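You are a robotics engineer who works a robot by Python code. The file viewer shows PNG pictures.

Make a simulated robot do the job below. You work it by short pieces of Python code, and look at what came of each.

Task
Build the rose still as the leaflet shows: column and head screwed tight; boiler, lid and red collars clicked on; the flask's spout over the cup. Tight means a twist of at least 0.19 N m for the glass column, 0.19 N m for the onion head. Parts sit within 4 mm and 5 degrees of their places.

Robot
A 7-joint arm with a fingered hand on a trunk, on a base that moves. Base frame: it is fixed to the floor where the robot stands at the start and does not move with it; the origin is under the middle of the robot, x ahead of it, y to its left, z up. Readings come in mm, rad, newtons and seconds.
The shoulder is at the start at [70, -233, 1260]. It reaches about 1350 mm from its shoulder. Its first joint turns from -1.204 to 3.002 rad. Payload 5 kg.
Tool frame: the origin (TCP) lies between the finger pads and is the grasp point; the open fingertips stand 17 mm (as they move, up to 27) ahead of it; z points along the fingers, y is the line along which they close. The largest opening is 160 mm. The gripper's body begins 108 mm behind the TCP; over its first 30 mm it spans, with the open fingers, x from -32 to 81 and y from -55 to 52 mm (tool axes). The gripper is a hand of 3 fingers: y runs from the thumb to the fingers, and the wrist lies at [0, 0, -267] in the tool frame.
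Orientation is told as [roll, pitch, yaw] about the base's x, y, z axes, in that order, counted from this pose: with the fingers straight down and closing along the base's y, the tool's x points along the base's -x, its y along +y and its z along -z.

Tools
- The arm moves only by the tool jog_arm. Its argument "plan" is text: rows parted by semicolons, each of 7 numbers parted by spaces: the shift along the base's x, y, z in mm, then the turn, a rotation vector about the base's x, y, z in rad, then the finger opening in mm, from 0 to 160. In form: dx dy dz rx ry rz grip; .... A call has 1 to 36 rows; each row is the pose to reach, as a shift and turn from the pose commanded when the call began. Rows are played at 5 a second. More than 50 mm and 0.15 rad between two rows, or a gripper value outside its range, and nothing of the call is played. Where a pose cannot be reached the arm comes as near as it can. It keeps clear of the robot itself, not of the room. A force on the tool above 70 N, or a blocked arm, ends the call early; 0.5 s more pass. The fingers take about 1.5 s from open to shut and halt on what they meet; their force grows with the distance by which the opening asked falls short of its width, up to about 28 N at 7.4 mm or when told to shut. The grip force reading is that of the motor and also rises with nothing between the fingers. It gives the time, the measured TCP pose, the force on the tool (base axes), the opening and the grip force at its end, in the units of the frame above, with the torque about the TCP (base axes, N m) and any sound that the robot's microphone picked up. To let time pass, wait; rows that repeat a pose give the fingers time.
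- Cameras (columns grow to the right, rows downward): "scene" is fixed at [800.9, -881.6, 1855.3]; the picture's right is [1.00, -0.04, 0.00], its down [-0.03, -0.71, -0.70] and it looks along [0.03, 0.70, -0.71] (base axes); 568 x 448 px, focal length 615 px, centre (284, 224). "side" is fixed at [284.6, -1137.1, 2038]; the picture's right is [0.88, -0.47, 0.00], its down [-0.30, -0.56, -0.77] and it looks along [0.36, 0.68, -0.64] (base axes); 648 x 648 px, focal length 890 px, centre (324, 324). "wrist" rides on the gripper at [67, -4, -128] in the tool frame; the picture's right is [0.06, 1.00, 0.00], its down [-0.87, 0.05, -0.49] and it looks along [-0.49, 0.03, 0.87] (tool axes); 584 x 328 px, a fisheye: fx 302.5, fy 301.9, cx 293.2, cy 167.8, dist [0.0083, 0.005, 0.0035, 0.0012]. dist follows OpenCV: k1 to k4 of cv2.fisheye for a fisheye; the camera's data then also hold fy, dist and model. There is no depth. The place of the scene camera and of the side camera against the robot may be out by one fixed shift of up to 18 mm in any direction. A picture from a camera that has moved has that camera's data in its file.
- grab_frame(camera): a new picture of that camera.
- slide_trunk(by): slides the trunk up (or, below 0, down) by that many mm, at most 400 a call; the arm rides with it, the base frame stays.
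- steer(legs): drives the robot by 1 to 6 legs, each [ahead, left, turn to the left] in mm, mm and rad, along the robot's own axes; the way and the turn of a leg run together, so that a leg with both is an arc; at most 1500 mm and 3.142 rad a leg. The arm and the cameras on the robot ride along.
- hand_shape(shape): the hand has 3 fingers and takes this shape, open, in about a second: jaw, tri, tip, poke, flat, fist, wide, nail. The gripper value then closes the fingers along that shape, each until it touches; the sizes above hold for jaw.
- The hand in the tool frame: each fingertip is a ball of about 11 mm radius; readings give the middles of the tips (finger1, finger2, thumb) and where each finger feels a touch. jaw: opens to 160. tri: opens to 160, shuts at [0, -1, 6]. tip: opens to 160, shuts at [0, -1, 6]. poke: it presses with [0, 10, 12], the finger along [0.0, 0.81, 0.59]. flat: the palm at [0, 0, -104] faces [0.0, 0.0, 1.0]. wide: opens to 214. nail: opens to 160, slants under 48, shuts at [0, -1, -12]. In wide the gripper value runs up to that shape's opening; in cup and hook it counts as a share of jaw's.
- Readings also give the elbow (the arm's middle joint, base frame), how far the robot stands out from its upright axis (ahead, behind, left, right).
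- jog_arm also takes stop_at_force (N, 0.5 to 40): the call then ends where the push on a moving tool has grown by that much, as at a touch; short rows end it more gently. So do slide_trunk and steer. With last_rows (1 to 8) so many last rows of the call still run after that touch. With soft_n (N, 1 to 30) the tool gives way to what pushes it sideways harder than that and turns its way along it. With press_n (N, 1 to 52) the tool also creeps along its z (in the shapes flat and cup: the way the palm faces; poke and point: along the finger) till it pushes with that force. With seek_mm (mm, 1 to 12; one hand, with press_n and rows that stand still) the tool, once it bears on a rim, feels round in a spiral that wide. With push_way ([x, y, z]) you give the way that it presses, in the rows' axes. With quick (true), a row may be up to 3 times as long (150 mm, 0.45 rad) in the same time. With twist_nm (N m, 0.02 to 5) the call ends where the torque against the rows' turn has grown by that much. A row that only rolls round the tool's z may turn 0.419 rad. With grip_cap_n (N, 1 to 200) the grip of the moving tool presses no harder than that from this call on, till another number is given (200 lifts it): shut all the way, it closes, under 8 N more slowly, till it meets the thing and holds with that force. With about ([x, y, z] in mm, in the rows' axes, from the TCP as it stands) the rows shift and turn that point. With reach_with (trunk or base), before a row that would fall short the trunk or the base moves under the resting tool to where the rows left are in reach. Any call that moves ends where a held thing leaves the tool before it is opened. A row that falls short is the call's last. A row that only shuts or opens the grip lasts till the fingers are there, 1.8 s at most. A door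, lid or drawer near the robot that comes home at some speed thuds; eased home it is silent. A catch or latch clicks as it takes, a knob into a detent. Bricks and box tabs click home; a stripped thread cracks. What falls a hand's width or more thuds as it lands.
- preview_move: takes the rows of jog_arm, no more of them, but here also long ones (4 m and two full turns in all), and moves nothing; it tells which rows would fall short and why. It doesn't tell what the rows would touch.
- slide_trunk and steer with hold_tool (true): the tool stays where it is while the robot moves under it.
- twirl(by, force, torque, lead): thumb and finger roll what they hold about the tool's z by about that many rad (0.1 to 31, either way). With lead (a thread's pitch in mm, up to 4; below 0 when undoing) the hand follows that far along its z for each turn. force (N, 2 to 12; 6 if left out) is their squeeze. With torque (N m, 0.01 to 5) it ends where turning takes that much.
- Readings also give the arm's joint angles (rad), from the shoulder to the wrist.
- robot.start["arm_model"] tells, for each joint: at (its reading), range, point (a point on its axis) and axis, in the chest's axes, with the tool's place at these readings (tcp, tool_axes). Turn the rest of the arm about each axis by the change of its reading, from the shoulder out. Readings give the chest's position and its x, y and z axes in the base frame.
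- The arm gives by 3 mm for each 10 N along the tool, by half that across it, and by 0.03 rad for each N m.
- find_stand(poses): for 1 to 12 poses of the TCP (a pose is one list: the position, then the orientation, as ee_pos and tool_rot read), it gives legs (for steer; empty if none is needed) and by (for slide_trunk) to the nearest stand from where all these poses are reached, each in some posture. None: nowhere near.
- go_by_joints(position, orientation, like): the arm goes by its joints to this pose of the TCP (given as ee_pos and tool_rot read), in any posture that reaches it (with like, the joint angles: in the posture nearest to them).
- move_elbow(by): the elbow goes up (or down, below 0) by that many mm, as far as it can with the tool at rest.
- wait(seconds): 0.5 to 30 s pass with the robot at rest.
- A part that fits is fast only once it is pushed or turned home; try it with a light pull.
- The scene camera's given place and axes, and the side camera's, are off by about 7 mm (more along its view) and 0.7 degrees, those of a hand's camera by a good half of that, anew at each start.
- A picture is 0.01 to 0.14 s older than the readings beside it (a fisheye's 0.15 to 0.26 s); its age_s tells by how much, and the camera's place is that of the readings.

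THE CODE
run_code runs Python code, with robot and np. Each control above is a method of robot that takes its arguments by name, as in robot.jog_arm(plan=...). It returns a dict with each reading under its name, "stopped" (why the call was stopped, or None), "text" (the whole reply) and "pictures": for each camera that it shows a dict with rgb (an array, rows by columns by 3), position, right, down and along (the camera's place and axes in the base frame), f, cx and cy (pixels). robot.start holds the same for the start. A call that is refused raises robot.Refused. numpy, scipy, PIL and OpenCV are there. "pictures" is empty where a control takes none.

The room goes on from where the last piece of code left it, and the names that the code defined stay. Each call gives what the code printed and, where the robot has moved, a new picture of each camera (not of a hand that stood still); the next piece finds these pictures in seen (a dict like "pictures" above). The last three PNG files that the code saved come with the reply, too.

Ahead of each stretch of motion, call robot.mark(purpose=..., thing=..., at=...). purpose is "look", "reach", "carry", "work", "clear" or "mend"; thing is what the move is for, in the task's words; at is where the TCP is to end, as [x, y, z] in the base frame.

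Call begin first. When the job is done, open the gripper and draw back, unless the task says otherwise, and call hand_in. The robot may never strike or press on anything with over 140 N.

Request:
begin()

```text
The code runs in /workdir/runs/start0.
clock: 0.0
ee_pos: [426.2, 403.4, 1085.9]
tool_rot: [0.0, 0.002, 0.0]
contact_force: [0.6, 0.9, -0.4]
torque: [-0.03, -0.01, -0.01]
gripper_width: 159.9
gripper_force: 0.0
shape: jaw
fingertips: [[14.8, 90.2, 7.0], [-15.6, 90.1, 7.0], [-0.1, -91.7, 5.1]]
joint angles: [1.988, -0.342, -1.491, 1.677, -1.461, 0.379, 2.056]
elbow: [540.6, -11.1, 1474.8]
trunk travel left (down, up): [-650.0, 290.0]
robot x, y, heading: [-0.4, -1.0, 0.001]
stands out: [643.0, 280.0, 507.0, 321.0]
chest position: [4.7, 1.0, 1260.5]
chest axes: [[1.0, 0.0, -0.0038], [0.0, 1.0, -0.0004], [0.0038, 0.0004, 1.0]]
at 0 s; pictures: scene, wrist, side
```

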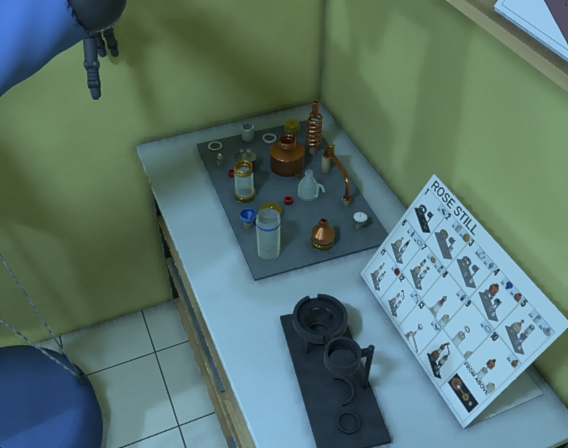

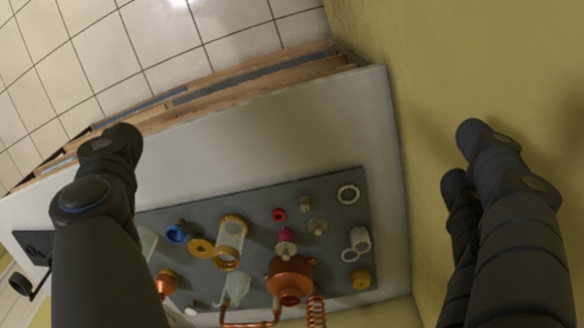

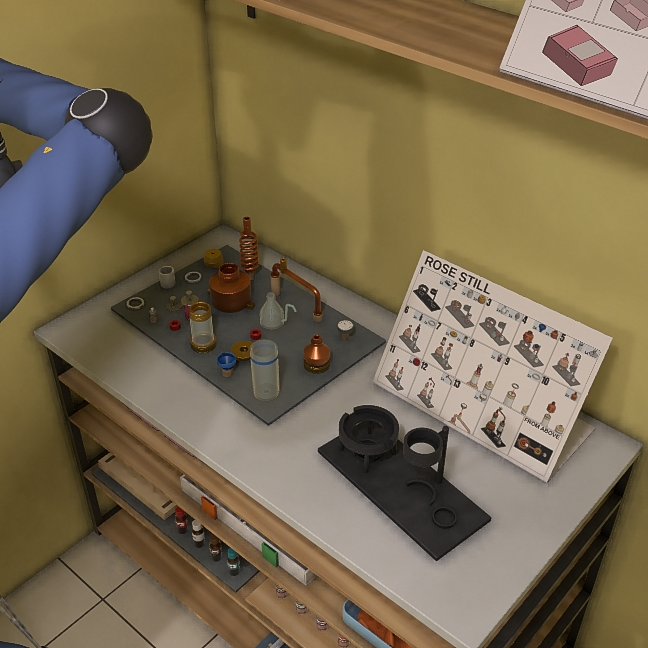

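```python
import numpy as np, cv2, os, json
from PIL import Image
print(robot.start.keys())
for k,v in robot.start.items():
    if k not in ('pictures','text'): print(k, v)
P0=robot.start['pictures']
for k,v in P0.items():
    print(k,{a:b for a,b in v.items() if a!='rgb'}, v['rgb'].shape)
def crop(img,box,s,name):
    im=Image.fromarray(img).crop(box)
    im=im.resize((int(im.width*s),int(im.height*s)),Image.LANCZOS); im.save(name)
crop(P0['side']['rgb'],(360,240,625,490),5,'a.png')
crop(P0['side']['rgb'],(100,200,400,430),4.5,'b.png')
crop(P0['scene']['rgb'],(185,85,400,290),6,'c.png')
print([m for m in dir(robot) if not m.startswith('_')])
```

```text
dict_keys(['stopped', 'text', 'clock', 'ee_pos', 'tool_rot', 'contact_force', 'torque', 'gripper_width', 'gripper_force', 'shape', 'fingertips', 'joint angles', 'elbow', 'trunk travel left (down, up)', 'robot x, y, heading', 'stands out', 'chest position', 'chest axes', 'pictures', 'arm_model'])
stopped None
clock 0.0
ee_pos [426.2, 403.4, 1085.9]
tool_rot [0.0, 0.002, 0.0]
contact_force [0.6, 0.9, -0.4]
torque [-0.03, -0.01, -0.01]
gripper_width 159.9
gripper_force 0.0
shape jaw
fingertips [[14.8, 90.2, 7.0], [-15.6, 90.1, 7.0], [-0.1, -91.7, 5.1]]
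joint angles [1.988, -0.342, -1.491, 1.677, -1.461, 0.379, 2.056]
elbow [540.6, -11.1, 1474.8]
trunk travel left (down, up) [-650.0, 290.0]
robot x, y, heading [-0.4, -1.0, 0.001]
stands out [643.0, 280.0, 507.0, 321.0]
chest position [4.7, 1.0, 1260.5]
chest axes [[1.0, 0.0, -0.0038], [0.0, 1.0, -0.0004], [0.0038, 0.0004, 1.0]]
arm_model {'at': [1.98776, -0.34191, -1.49069, 1.67796, -1.46119, 0.37943, 2.05687], 'range': [[-1.15192, 2.96706], [-0.40143, 2.56563], [-2.56563, 2.56563], [0.03491, 2.51327], [-1.46608, 1.46608], [-2.00713, 2.00713], [-3.00197, 3.00197]], 'point': [[65.2, -145.8, 0.7], [65.2, -233.8, 0.7], [210.1, -177.3, 65.6], [535.4, -10.2, 214.5], [384.8, 387.0, 184.6], [416.2, 403.4, 97.3], [416.6, 403.4, 42.3]], 'axis': [[0.0, -1.0, -0.0004], [0.4085, 0.0004, -0.9127], [0.8599, 0.3351, 0.385], [-0.3827, -0.0757, 0.9207], [0.8188, 0.4337, 0.3761], [-0.4671, 0.8842, -0.0026], [0.0066, 0.0005, -1.0]], 'slides': [False, False, False, False, False, False, False], 'tcp': [418.0, 403.5, -169.4], 'tool_axes': [[-1.0, 0.0, -0.0066], [0.0, 1.0, 0.0005], [0.0066, 0.0005, -1.0]]}
scene {'position': array([ 800.9, -881.6, 1855.3]), 'right': array([ 0.999 , -0.0449,  0.    ]), 'down': array([-0.032 , -0.7122, -0.7012]), 'along': array([ 0.0315,  0.7005, -0.7129]), 'f': 615.4, 'cx': 284.0, 'cy': 224.0, 'age_s': 0.02} (448, 568, 3)
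wrist {'position': array([ 360.2,  401.1, 1213. ]), 'right': array([-0.0615,  0.9982, -0.0022]), 'down': array([0.8693, 0.0546, 0.4912]), 'along': array([ 0.4903,  0.0283, -0.871 ]), 'f': 302.5, 'cx': 293.2, 'cy': 167.8, 'fy': 301.9, 'dist': array([0.0083, 0.005 , 0.0035, 0.0012]), 'model': 'fisheye', 'age_s': 0.227} (328, 584, 3)
side {'position': array([  284.6, -1137.1,  2038. ]), 'right': array([ 0.882 , -0.4712,  0.    ]), 'down': array([-0.3011, -0.5635, -0.7693]), 'along': array([ 0.3625,  0.6785, -0.6389]), 'f': 890.2, 'cx': 324.0, 'cy': 324.0, 'age_s': 0.025} (648, 648, 3)
['Refused', 'start']
at 0 s; pictures: a.png, b.png, c.png
```

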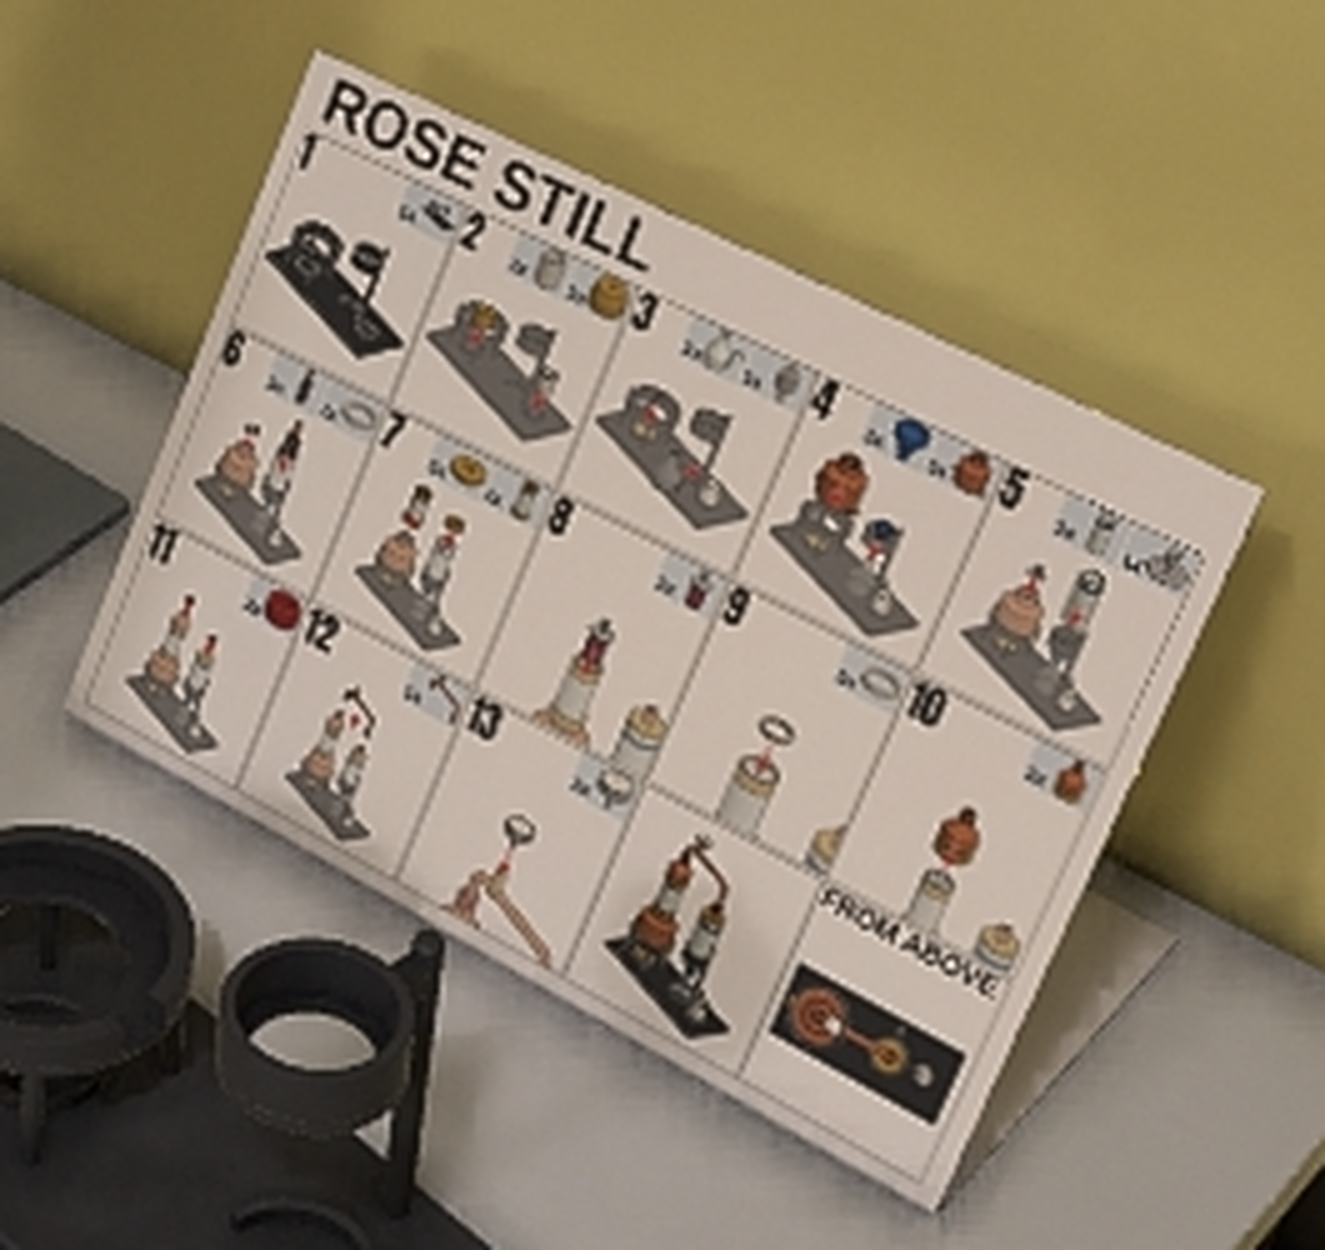

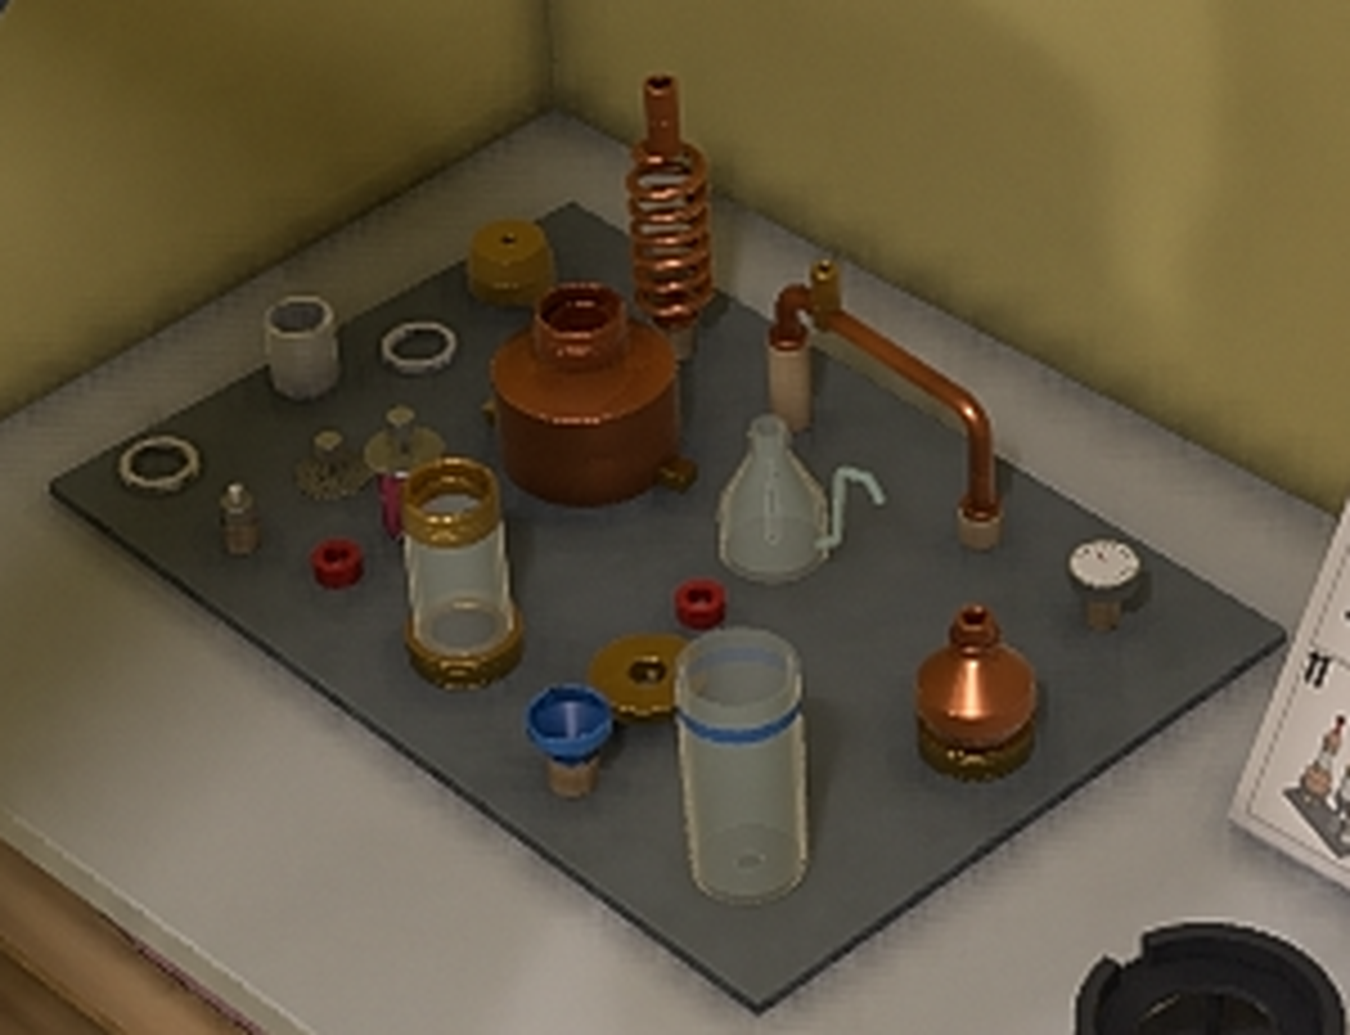

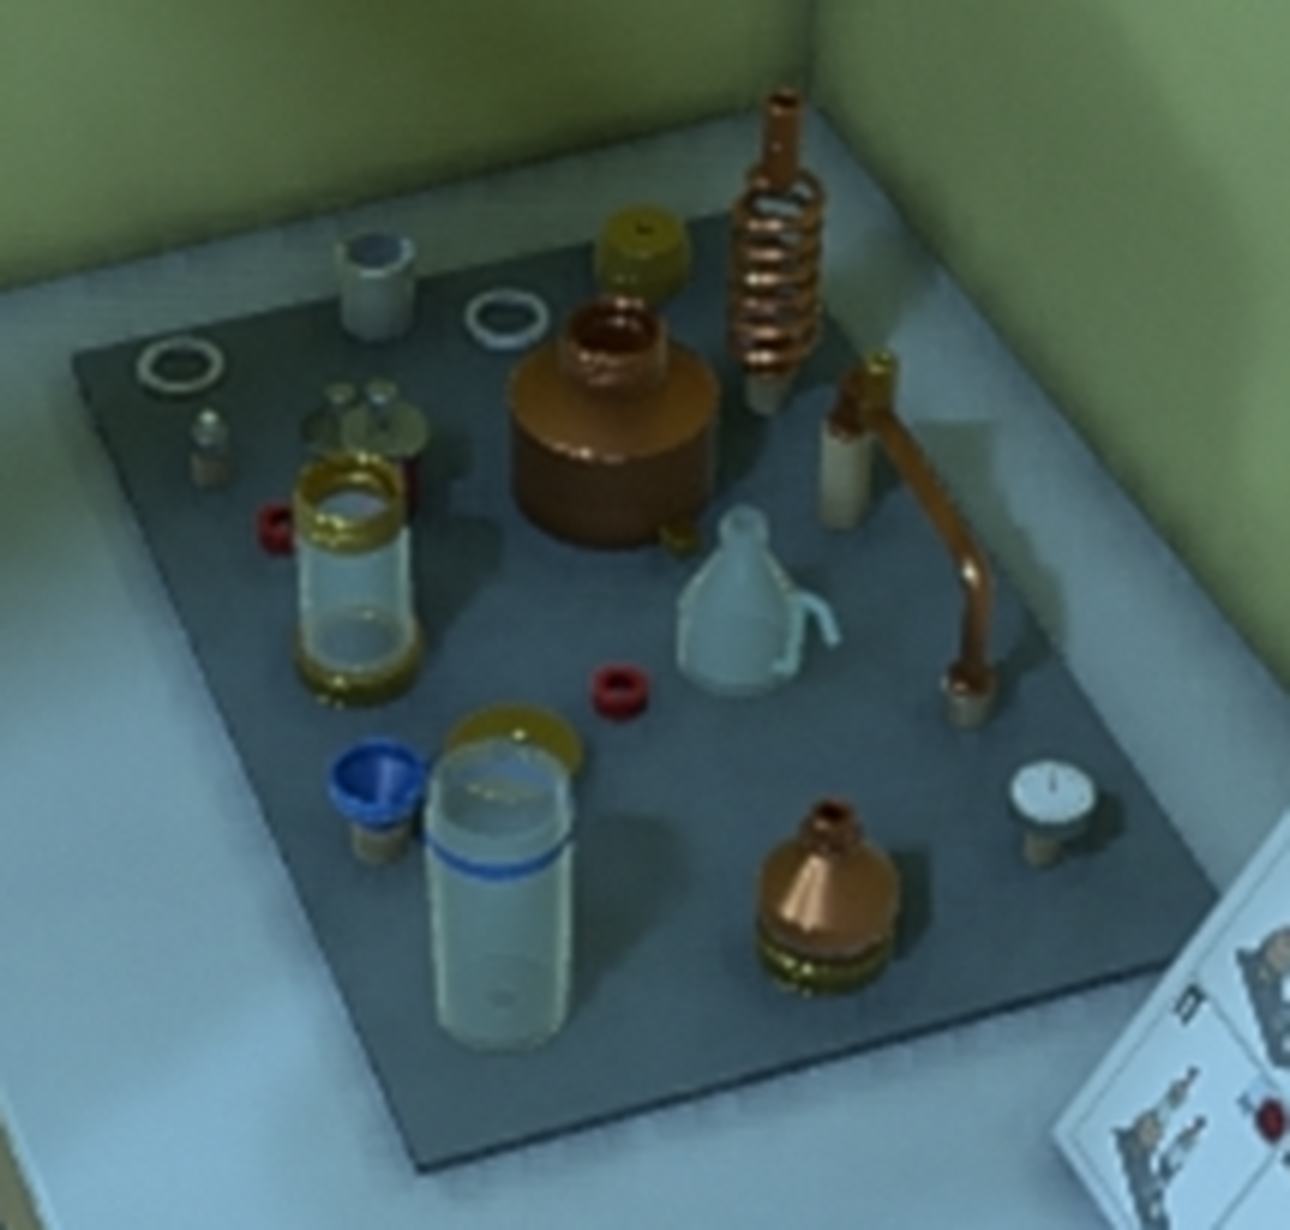

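```python
import time
def avg(cam,n=12):
    fs=[]
    for i in range(n):
        r=robot.grab_frame(camera=cam)
        p=r['pictures'][cam]
        fs.append(p['rgb'].astype(np.float32))
    q=dict(p); q['rgb']=np.clip(np.mean(fs,0),0,255).astype(np.uint8); q['f32']=np.mean(fs,0)
    return q
t=time.time()
S0=avg('side',16); C0=avg('scene',16); W0=avg('wrist',8)
print(time.time()-t)
def rect(img,quad,W,H,name):
    M=cv2.getPerspectiveTransform(np.float32(quad),np.float32([[0,0],[W,0],[W,H],[0,H]]))
    o=cv2.warpPerspective(img,M,(W,H),flags=cv2.INTER_LANCZOS4)
    Image.fromarray(o).save(name); return o
rect(S0['rgb'],[(423,249.5),(612.5,337.5),(547,482),(372.5,382)],1600,1200,'a.png')
rect(C0['rgb'],[(434.5,174.5),(571,323),(463,428),(361,273.5)],1600,1200,'b.png')
crop(W0['rgb'],(100,150,400,328),5,'c.png')
```

```text
18.42841410636902
at 0 s; pictures: a.png, b.png, c.png
```

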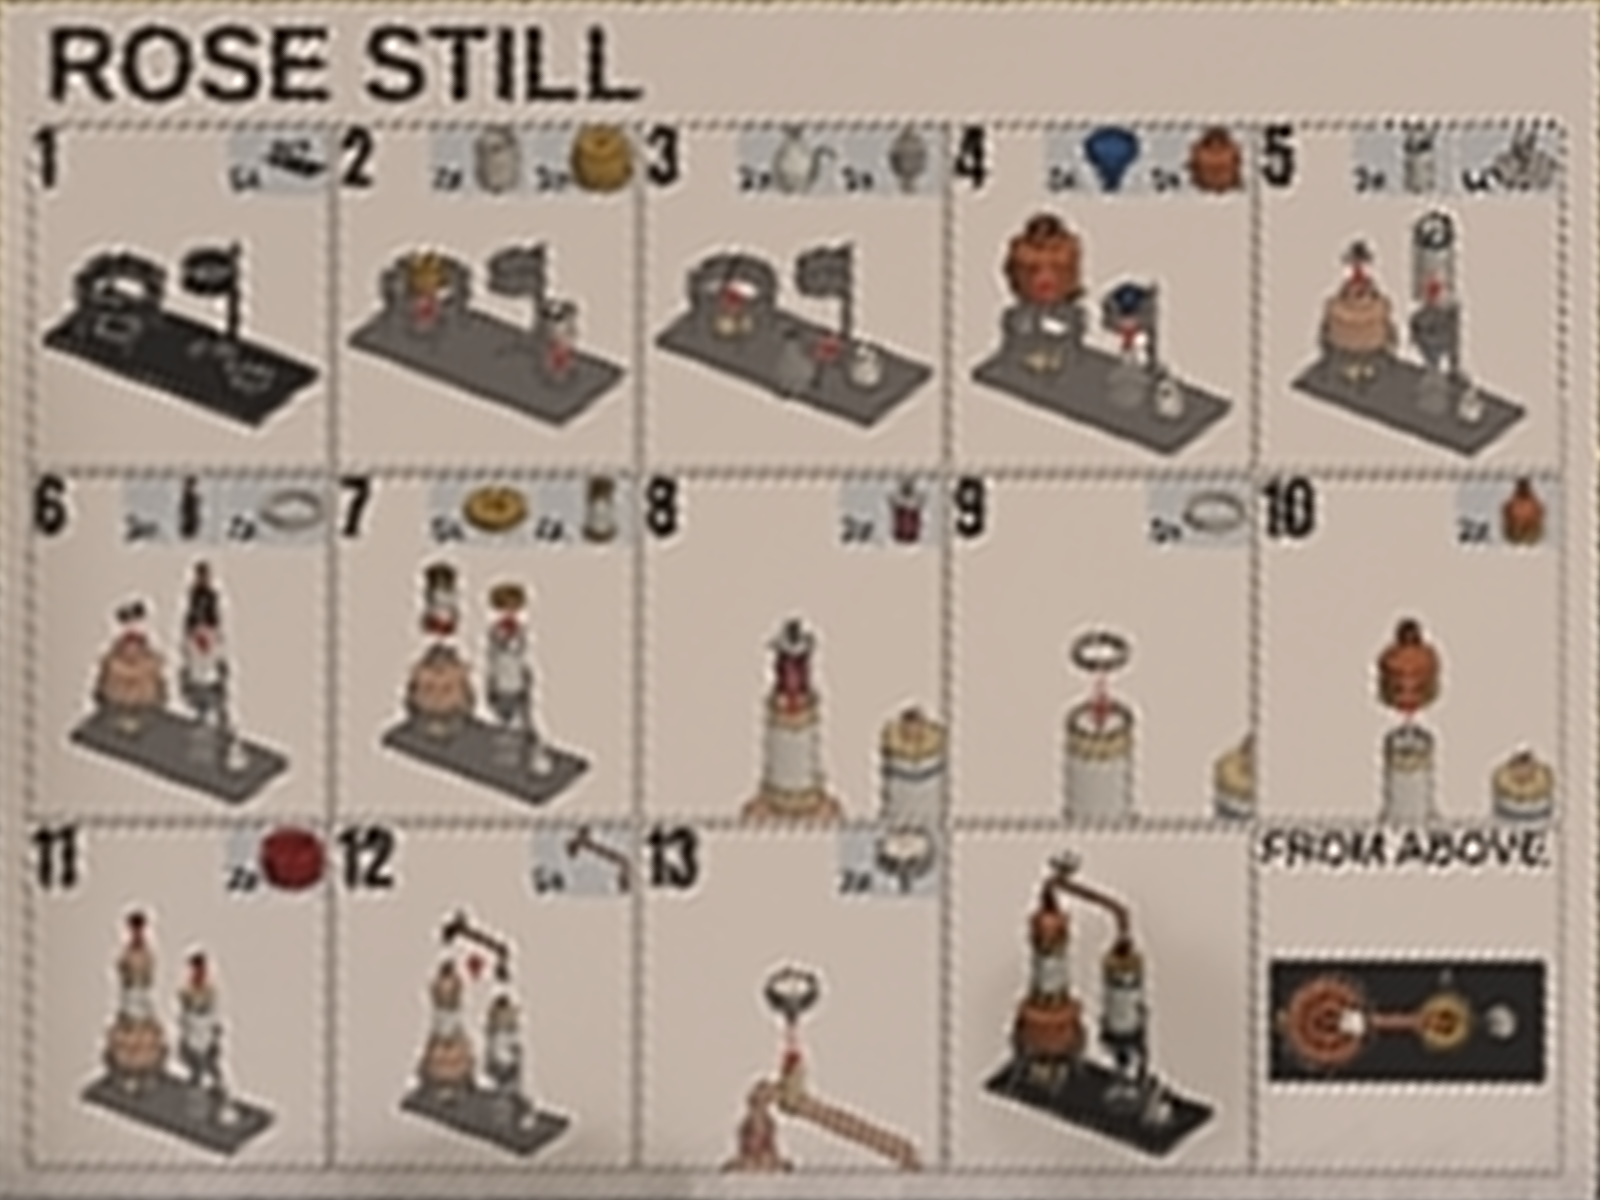

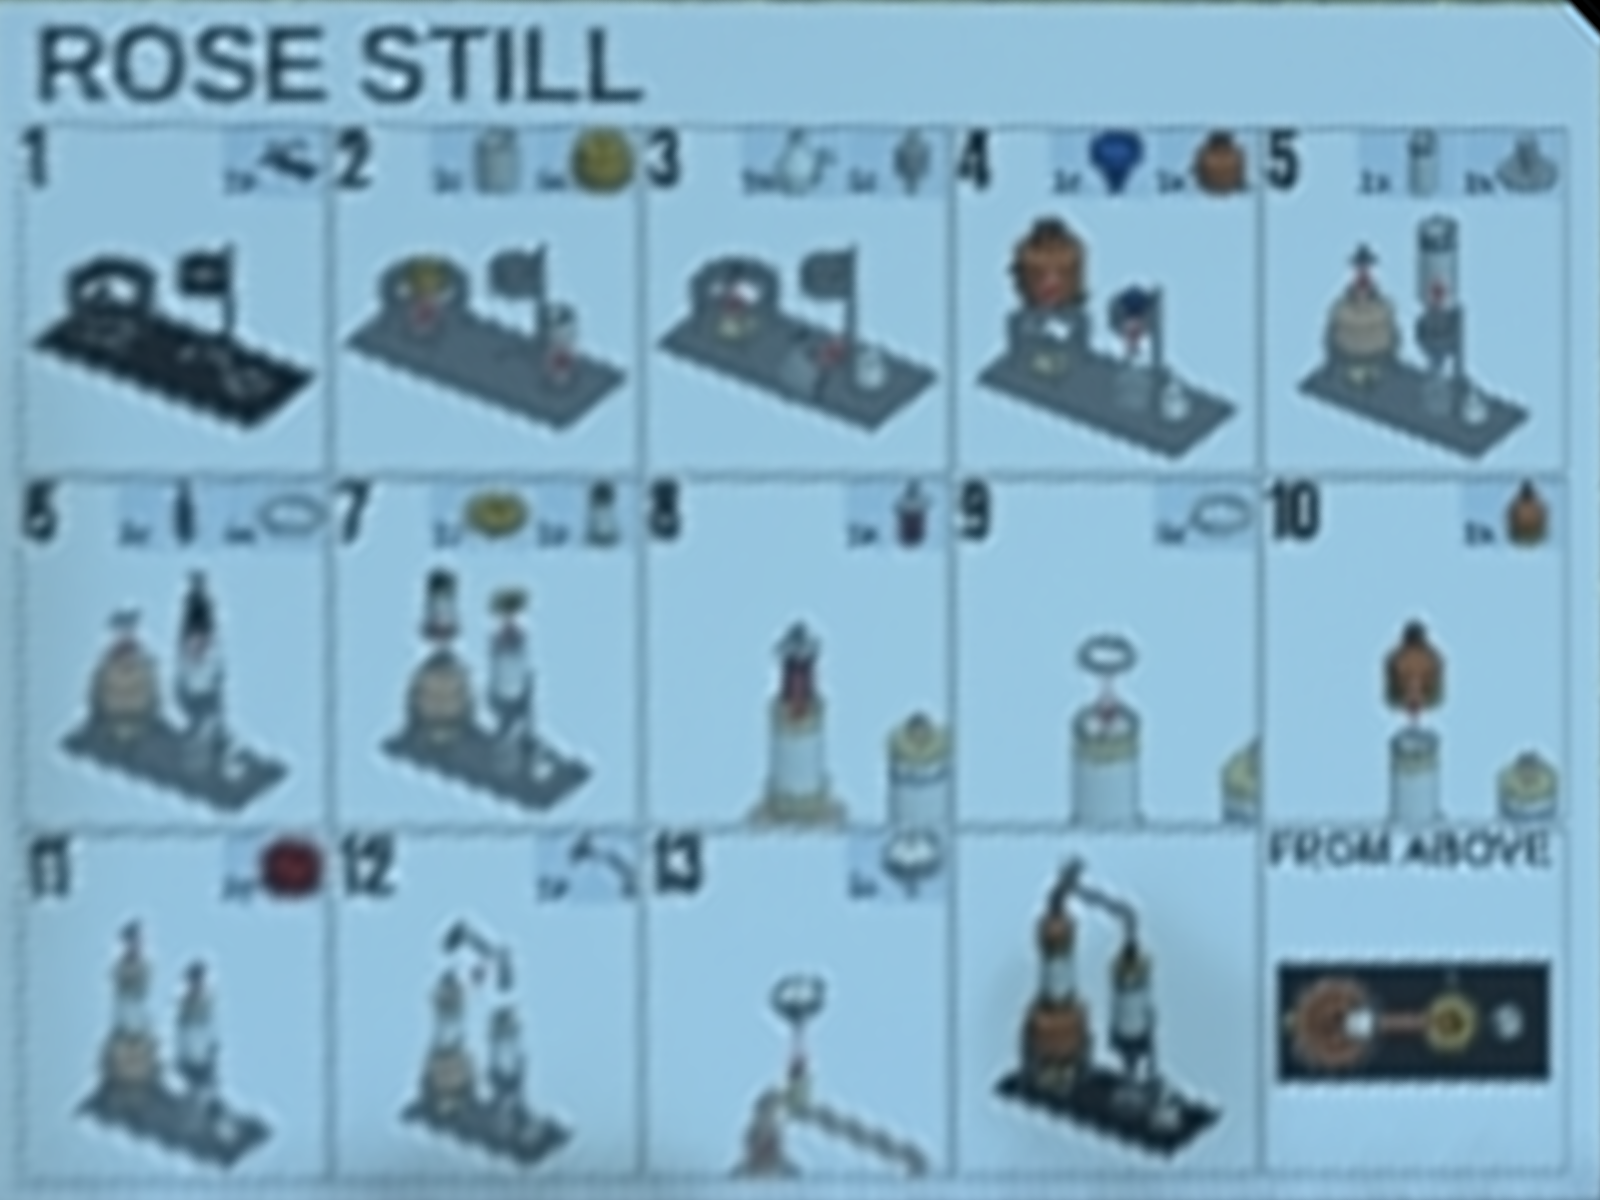

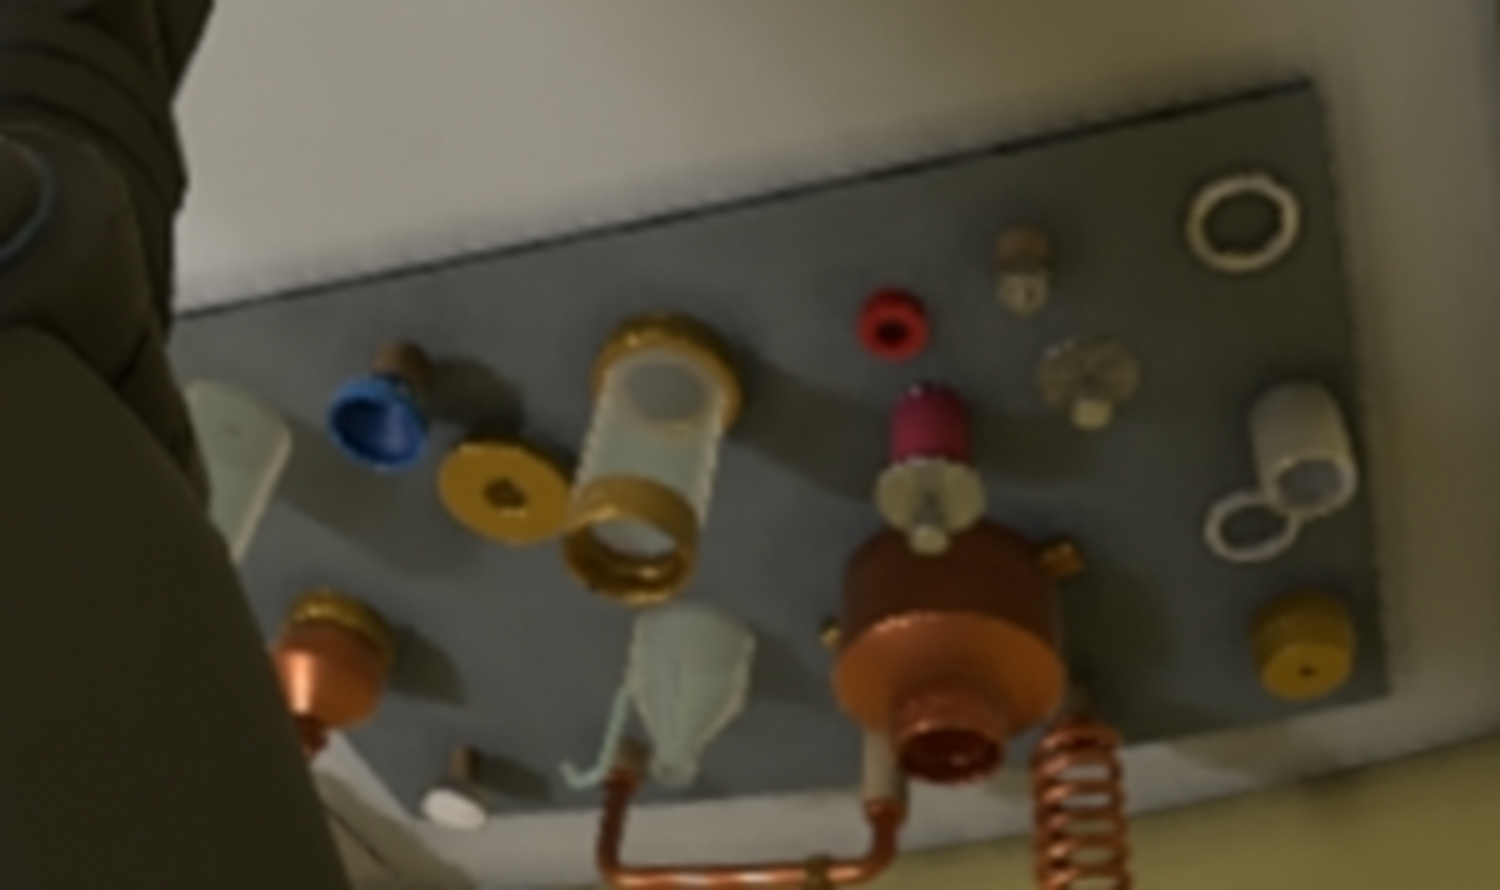

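```python
lib = r'''
import numpy as np, cv2, pickle
from PIL import Image, ImageDraw
from scipy.spatial.transform import Rotation as Rot
def camR(c): return np.array([c['right'],c['down'],c['along']],float)
def proj(c,X):
    X=np.atleast_2d(np.array(X,float)); q=(X-c['position'])@camR(c).T
    if c.get('model')=='fisheye':
        r=np.hypot(q[:,0],q[:,1]); th=np.arctan2(r,q[:,2]); k=c['dist']
        td=th*(1+k[0]*th**2+k[1]*th**4+k[2]*th**6+k[3]*th**8); s=td/np.maximum(r,1e-9)
        return np.c_[c['f']*s*q[:,0]+c['cx'],c['fy']*s*q[:,1]+c['cy']]
    return np.c_[c['f']*q[:,0]/q[:,2]+c['cx'],c['f']*q[:,1]/q[:,2]+c['cy']]
def rays(c,uv):
    uv=np.atleast_2d(np.array(uv,float))
    if c.get('model')=='fisheye':
        x=(uv[:,0]-c['cx'])/c['f']; y=(uv[:,1]-c['cy'])/c['fy']; td=np.hypot(x,y); th=td.copy(); k=c['dist']
        for i in range(12): th=td/(1+k[0]*th**2+k[1]*th**4+k[2]*th**6+k[3]*th**8)
        s=np.sin(th)/np.maximum(td,1e-9); d=np.c_[x*s,y*s,np.cos(th)]
    else:
        d=np.c_[(uv[:,0]-c['cx'])/c['f'],(uv[:,1]-c['cy'])/c['f'],np.ones(len(uv))]
    d=d@camR(c); return d/np.linalg.norm(d,axis=1)[:,None]
def onz(c,uv,z):
    d=rays(c,uv); t=(z-c['position'][2])/d[:,2]; r=c['position']+d*t[:,None]
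    return r[0] if len(r)==1 else r
def tri(*obs):
    A=np.zeros((3,3)); b=np.zeros(3)
    for c,uv in obs:
        d=rays(c,uv)[0]; M=np.eye(3)-np.outer(d,d); w=(c['f']/500.)**2/ (1 if c.get('model')!='fisheye' else 0.15); A+=w*M; b+=w*M@c['position']
    X=np.linalg.solve(A,b)
    return X,[np.round(proj(c,X)[0]-np.array(uv),1) for c,uv in obs]
def zoom(img,box,s,name=None,grid=10,gain=1.0,gamma=1.0):
    # pixel coords are edge based: pixel i covers i..i+1
    if gain!=1 or gamma!=1: img=np.clip(255*(img/255.*gain)**gamma,0,255)
    im=Image.fromarray(np.asarray(img).astype(np.uint8)).crop(box)
    im=im.resize((int(im.width*s),int(im.height*s)),Image.BICUBIC)
    if grid:
        d=ImageDraw.Draw(im)
        for x in range(-(-box[0]//grid)*grid,box[2],grid):
            X=(x-box[0])*s; d.line([(X,0),(X,8)],fill=(255,255,0)); d.text((X+2,8),str(x),fill=(255,255,0))
        for y in range(-(-box[1]//grid)*grid,box[3],grid):
            Y=(y-box[1])*s; d.line([(0,Y),(8,Y)],fill=(255,255,0)); d.text((10,Y-5),str(y),fill=(255,255,0))
    if name: im.save(name)
    return im
'''
open('lib.py','w').write(lib); exec(lib)
zoom(S0['f32'],(310,390,500,570),7,'a.png',gamma=0.6)
zoom(C0['f32'],(270,285,400,448),8,'b.png',gamma=0.6)
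np.set_printoptions(precision=1,suppress=True,linewidth=160)
def s_(x,y): return (100+x/4.5,200+y/4.5)
def c_(x,y): return (185+x/6,85+y/6)
def w_(x,y): return (100+x/5,150+y/5)
pts={'mat near L':(s_(52,486),c_(73,355),w_(1310,82)),
'mat near R':(s_(760,1008),c_(420,1165),None),
'mat far L':(s_(573,203),None,w_(1390,692)),
'ring1':(s_(160,463),c_(181,366),w_(1243,221)),
'ring2':(s_(419,347),c_(507,318),w_(1252,526)),
'cup top':(s_(300,315),c_(376,251),w_(1310,485)),
'burner':(s_(509,240),c_(645,229),w_(1307,670)),
'wick':(s_(236,490),c_(208,416),w_(1024,297)),
'sieve':(s_(328,440),c_(341,392),w_(1091,413)),
'basket':(s_(400,413),c_(381,388),w_(929,540)),
'collar1':(s_(337,555),c_(283,520),w_(891,331)),
'collar2':(s_(700,595),c_(620,684),None),
'column':(s_(452,485),c_(350,482),w_(630,560)),
'boiler':(s_(579,306),c_(616,320),w_(952,755)),
'coil':(s_(660,83),c_(784,100),None),
'flask':(s_(768,427),c_(743,519),w_(676,775)),
'funnel':(s_(570,717),c_(379,775),w_(378,432)),
'lid':(s_(645,672),None,w_(505,495)),
'jar':(s_(738,662),c_(499,780),None),
'head':(s_(974,616),c_(832,812),None),
'thermo':(s_(1104,563),c_(1052,793),w_(454,808)),
'socket':(s_(824,268),c_(880,359),None),
}
for k,(a,b,c) in pts.items():
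    o=[(C,p) for C,p in ((S0,a),(C0,b),(W0,c)) if p is not None]
    print(k,*tri(*o), '| fixed only', tri((S0,a),(C0,b))[0] if b else '')
```

```text
mat near L [614.5 540.7 736.4] [array([-0.4, -2.5]), array([0.8, 3.3]), array([-0.5, -1.5])] | fixed only [613.  537.2 737.9]
mat near R [775.9  23.3 739.5] [array([-1.2, -2.2]), array([0.7, 4.6])] | fixed only [775.9  23.3 739.5]
mat far L [959.2 650.1 737.4] [array([ 0.5, -2.7]), array([-1.5, -3.1])] | fixed only 
ring1 [668.6 521.7 745.4] [array([-0.2, -2.7]), array([1. , 2.6]), array([-0.9, -2.5])] | fixed only [666.4 517.8 746.2]
ring2 [825.4 550.8 748.5] [array([-0. , -3.3]), array([0.8, 2. ]), array([-1.4, -3.2])] | fixed only [823.1 549.2 745.6]
cup top [764.1 557.8 786. ] [array([-0.2, -3.1]), array([1.1, 1.8]), array([-1.6, -3.3])] | fixed only [761.2 552.1 786.2]
burner [894.1 585.4 774.9] [array([-0.2, -3.3]), array([0.8, 1.6]), array([-1.6, -3.1])] | fixed only [891.6 581.5 773.1]
wick [685.2 439.9 778.7] [array([-0.2, -2.7]), array([0.6, 3.2]), array([-0.6, -1.9])] | fixed only [683.9 439.6 777.3]
sieve [745.5 470.4 768.5] [array([ 0.1, -3. ]), array([0.7, 2.4]), array([-1. , -2.9])] | fixed only [743.9 471.8 764.4]
basket [766.4 409.3 820. ] [array([ 0.1, -3.1]), array([0.8, 2.2]), array([-1.2, -3.2])] | fixed only [764.4 408.7 817.1]
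collar1 [719.2 392.1 757.8] [array([-0. , -2.7]), array([0.8, 2.7]), array([-0.8, -2.4])] | fixed only [717.6 392.4 755.3]
collar2 [865.  277.1 756. ] [array([-0.7, -1.7]), array([0.3, 3.3])] | fixed only [865.  277.1 756. ]
column [754.6 304.8 851.9] [array([-0.2, -3.2]), array([1. , 2.9]), array([-1.1, -2.9])] | fixed only [752.5 303.1 850.6]
boiler [870.9 423.3 842.5] [array([-0.1, -3.5]), array([0.6, 2.5]), array([-1.4, -3.1])] | fixed only [869.6 423.8 838.1]
coil [946.  481.7 914.9] [array([-0.4, -1.5]), array([-0.1,  3. ])] | fixed only [946.  481.7 914.9]
flask [920.3 305.3 827.3] [array([-0.1, -3.6]), array([1.1, 2.2]), array([-1.3, -3.3])] | fixed only [918.1 303.8 824.1]
funnel [762.5 190.6 790.9] [array([ 0.2, -3.3]), array([0.5, 3.3]), array([-0.7, -2.6])] | fixed only [761.8 196.  783.3]
lid [818.5 229.2 762.2] [array([ 1.2, -2. ]), array([-0.8, -2.9])] | fixed only 
jar [810.3 105.6 867.4] [array([-0.9, -2.1]), array([0.4, 4.3])] | fixed only [810.3 105.6 867.4]
head [940.6 128.  824. ] [array([-0.8, -1.7]), array([0.4, 3.5])] | fixed only [940.6 128.  824. ]
thermo [1038.   174.3  787.7] [array([-0.2, -2.9]), array([1. , 2.4]), array([-0.8, -2. ])] | fixed only [1037.   174.7  784. ]
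socket [980.2 364.6 860.9] [array([-0.5, -1.6]), array([0.1, 3.2])] | fixed only [980.2 364.6 860.9]
at 0 s; pictures: a.png, b.png
```

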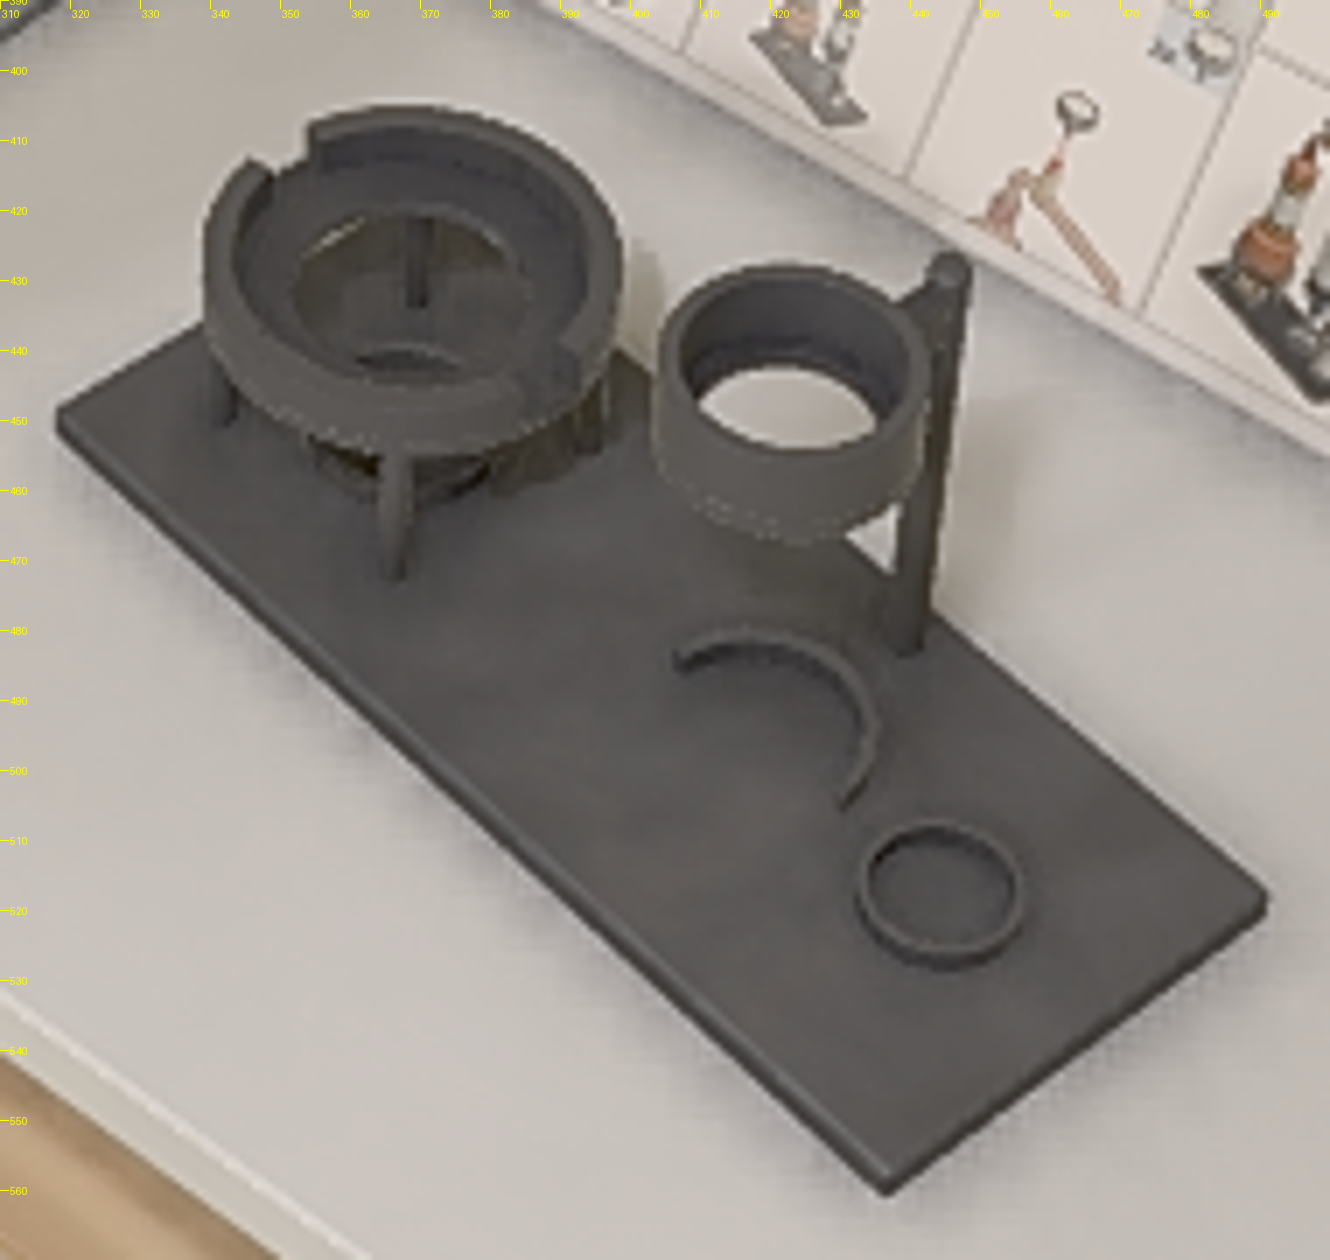

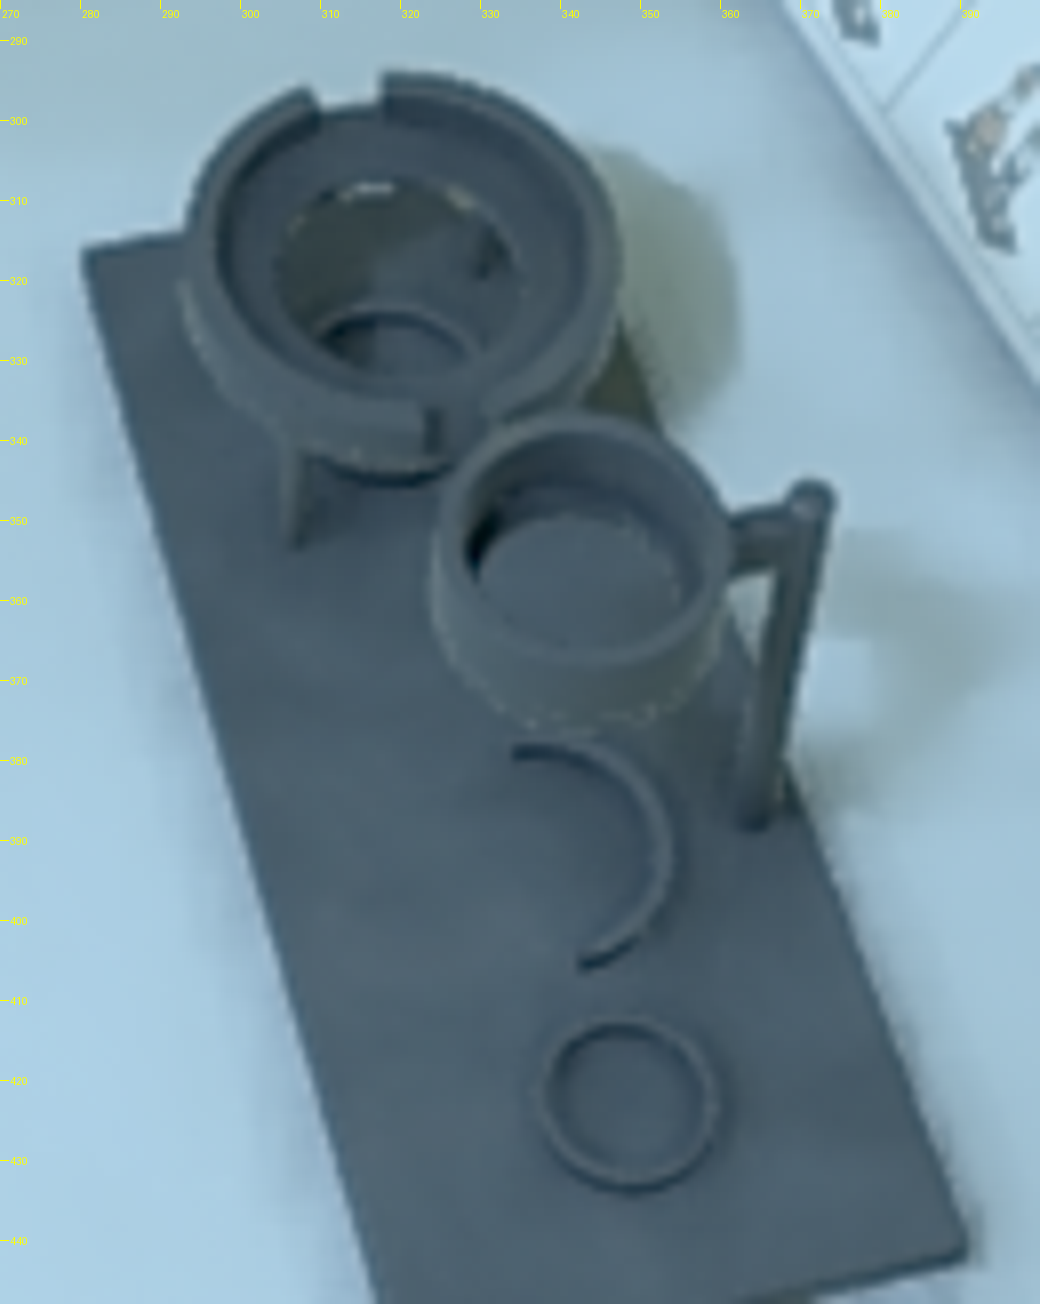

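```python
def s2(x,y): return (310+x/7,390+y/7)
def c2(x,y): return (270+x/8,285+y/8)
pts2={'plate NL':(s2(57,411),c2(83,250)),
'plate FR':(s2(1267,893),c2(968,1243)),
'cup ring':(s2(941,887),c2(628,1100)),
'post top':(s2(949,268),c2(811,497)),
'post foot':(s2(905,647),c2(754,817)),
'jar ring':(s2(793,366),c2(585,538)),
'boiler ring':(s2(413,266),c2(404,254)),
'C end1':(s2(675,655),c2(513,745)),
'C end2':(s2(843,803),c2(580,960)),
'leg NR':(s2(394,572),c2(295,540)),
'leg FL':(s2(417,303),c2(487,272)),
'notch a':(s2(310,128),c2(383,80)),
'leaf TL':((423,249.5),(434.5,174.5)),
'leaf BL':((372.5,382),(361,273.5)),
'leaf BR':((547,482),(463,428)),
'table NL':((33.5,333),(136,146)),
'table FL':((222.5,224.5),(320.5,102)),
}
for k,(a,b) in pts2.items(): print(k,*tri((S0,a),(C0,b)))
print('table NL',tri((S0,(33.5,333)),(C0,(136,146)),(W0,(386,65))))
for uv in [(33.5,333),(222.5,224.5),(641,443),(470,648),(200,455)]: print(uv,onz(S0,uv,733))
zoom(S0['f32'],(0,0,648,648),2,'a.png',grid=50)
zoom(C0['f32'],(0,0,568,448),2,'b.png',grid=50)
```

```text
plate NL [830.7 -85.5 742.4] [array([-1.2, -2. ]), array([0.9, 4.4])]
plate FR [1028.5 -378.9  740.5] [array([-2. , -2.1]), array([2.2, 5.7])]
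cup ring [ 951.3 -342.9  748.5] [array([-1.8, -2. ]), array([1.8, 5.2])]
post top [ 991.2 -267.   888. ] [array([-1.5, -2. ]), array([1.4, 5. ])]
post foot [ 993.  -265.3  739.2] [array([-1.7, -2.1]), array([1.7, 5.3])]
jar ring [ 938.4 -275.8  887.4] [array([-1.6, -2.2]), array([1.5, 5.4])]
boiler ring [ 911.7 -139.3  810.2] [array([-1.3, -2. ]), array([1. , 4.6])]
C end1 [ 933.3 -244.7  746.7] [array([-1.4, -1.8]), array([1.3, 4.4])]
C end2 [ 943.9 -308.   749.3] [array([-1.9, -2.3]), array([1.8, 5.7])]
leg NR [ 882.5 -182.5  745.2] [array([-1.4, -2.1]), array([1.2, 4.7])]
leg FL [941.4 -95.3 739.6] [array([-1.2, -1.9]), array([1. , 4.3])]
notch a [910.1 -86.1 816.2] [array([-1.1, -1.8]), array([0.8, 4. ])]
leaf TL [1160.6   78.9 1003.8] [array([-0.4, -1.2]), array([0.2, 2.6])]
leaf BL [1025.4   35.   734.1] [array([-1.1, -1.9]), array([0.8, 4.1])]
leaf BR [1169.5 -362.2  742.7] [array([-2.1, -2. ]), array([2.6, 5.8])]
table NL [431.2 558.  719.2] [array([-0.8, -2.4]), array([0.2, 4.2])]
table FL [992.  767.6 718.1] [array([-0.3, -1.3]), array([-0. ,  2.4])]
table NL (array([431.4, 559.7, 718. ]), [array([-0.8, -2.4]), array([0.4, 4.1]), array([-0. , -0.3])])
(33.5, 333) [429.2 530.9 733. ]
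(222.5, 224.5) [982.3 739.8 733. ]
(641, 443) [1404.1 -371.1  733. ]
(470, 648) [ 849.2 -574.5  733. ]
(200, 455) [623.5  10.2 733. ]
at 0 s; pictures: a.png, b.png
```

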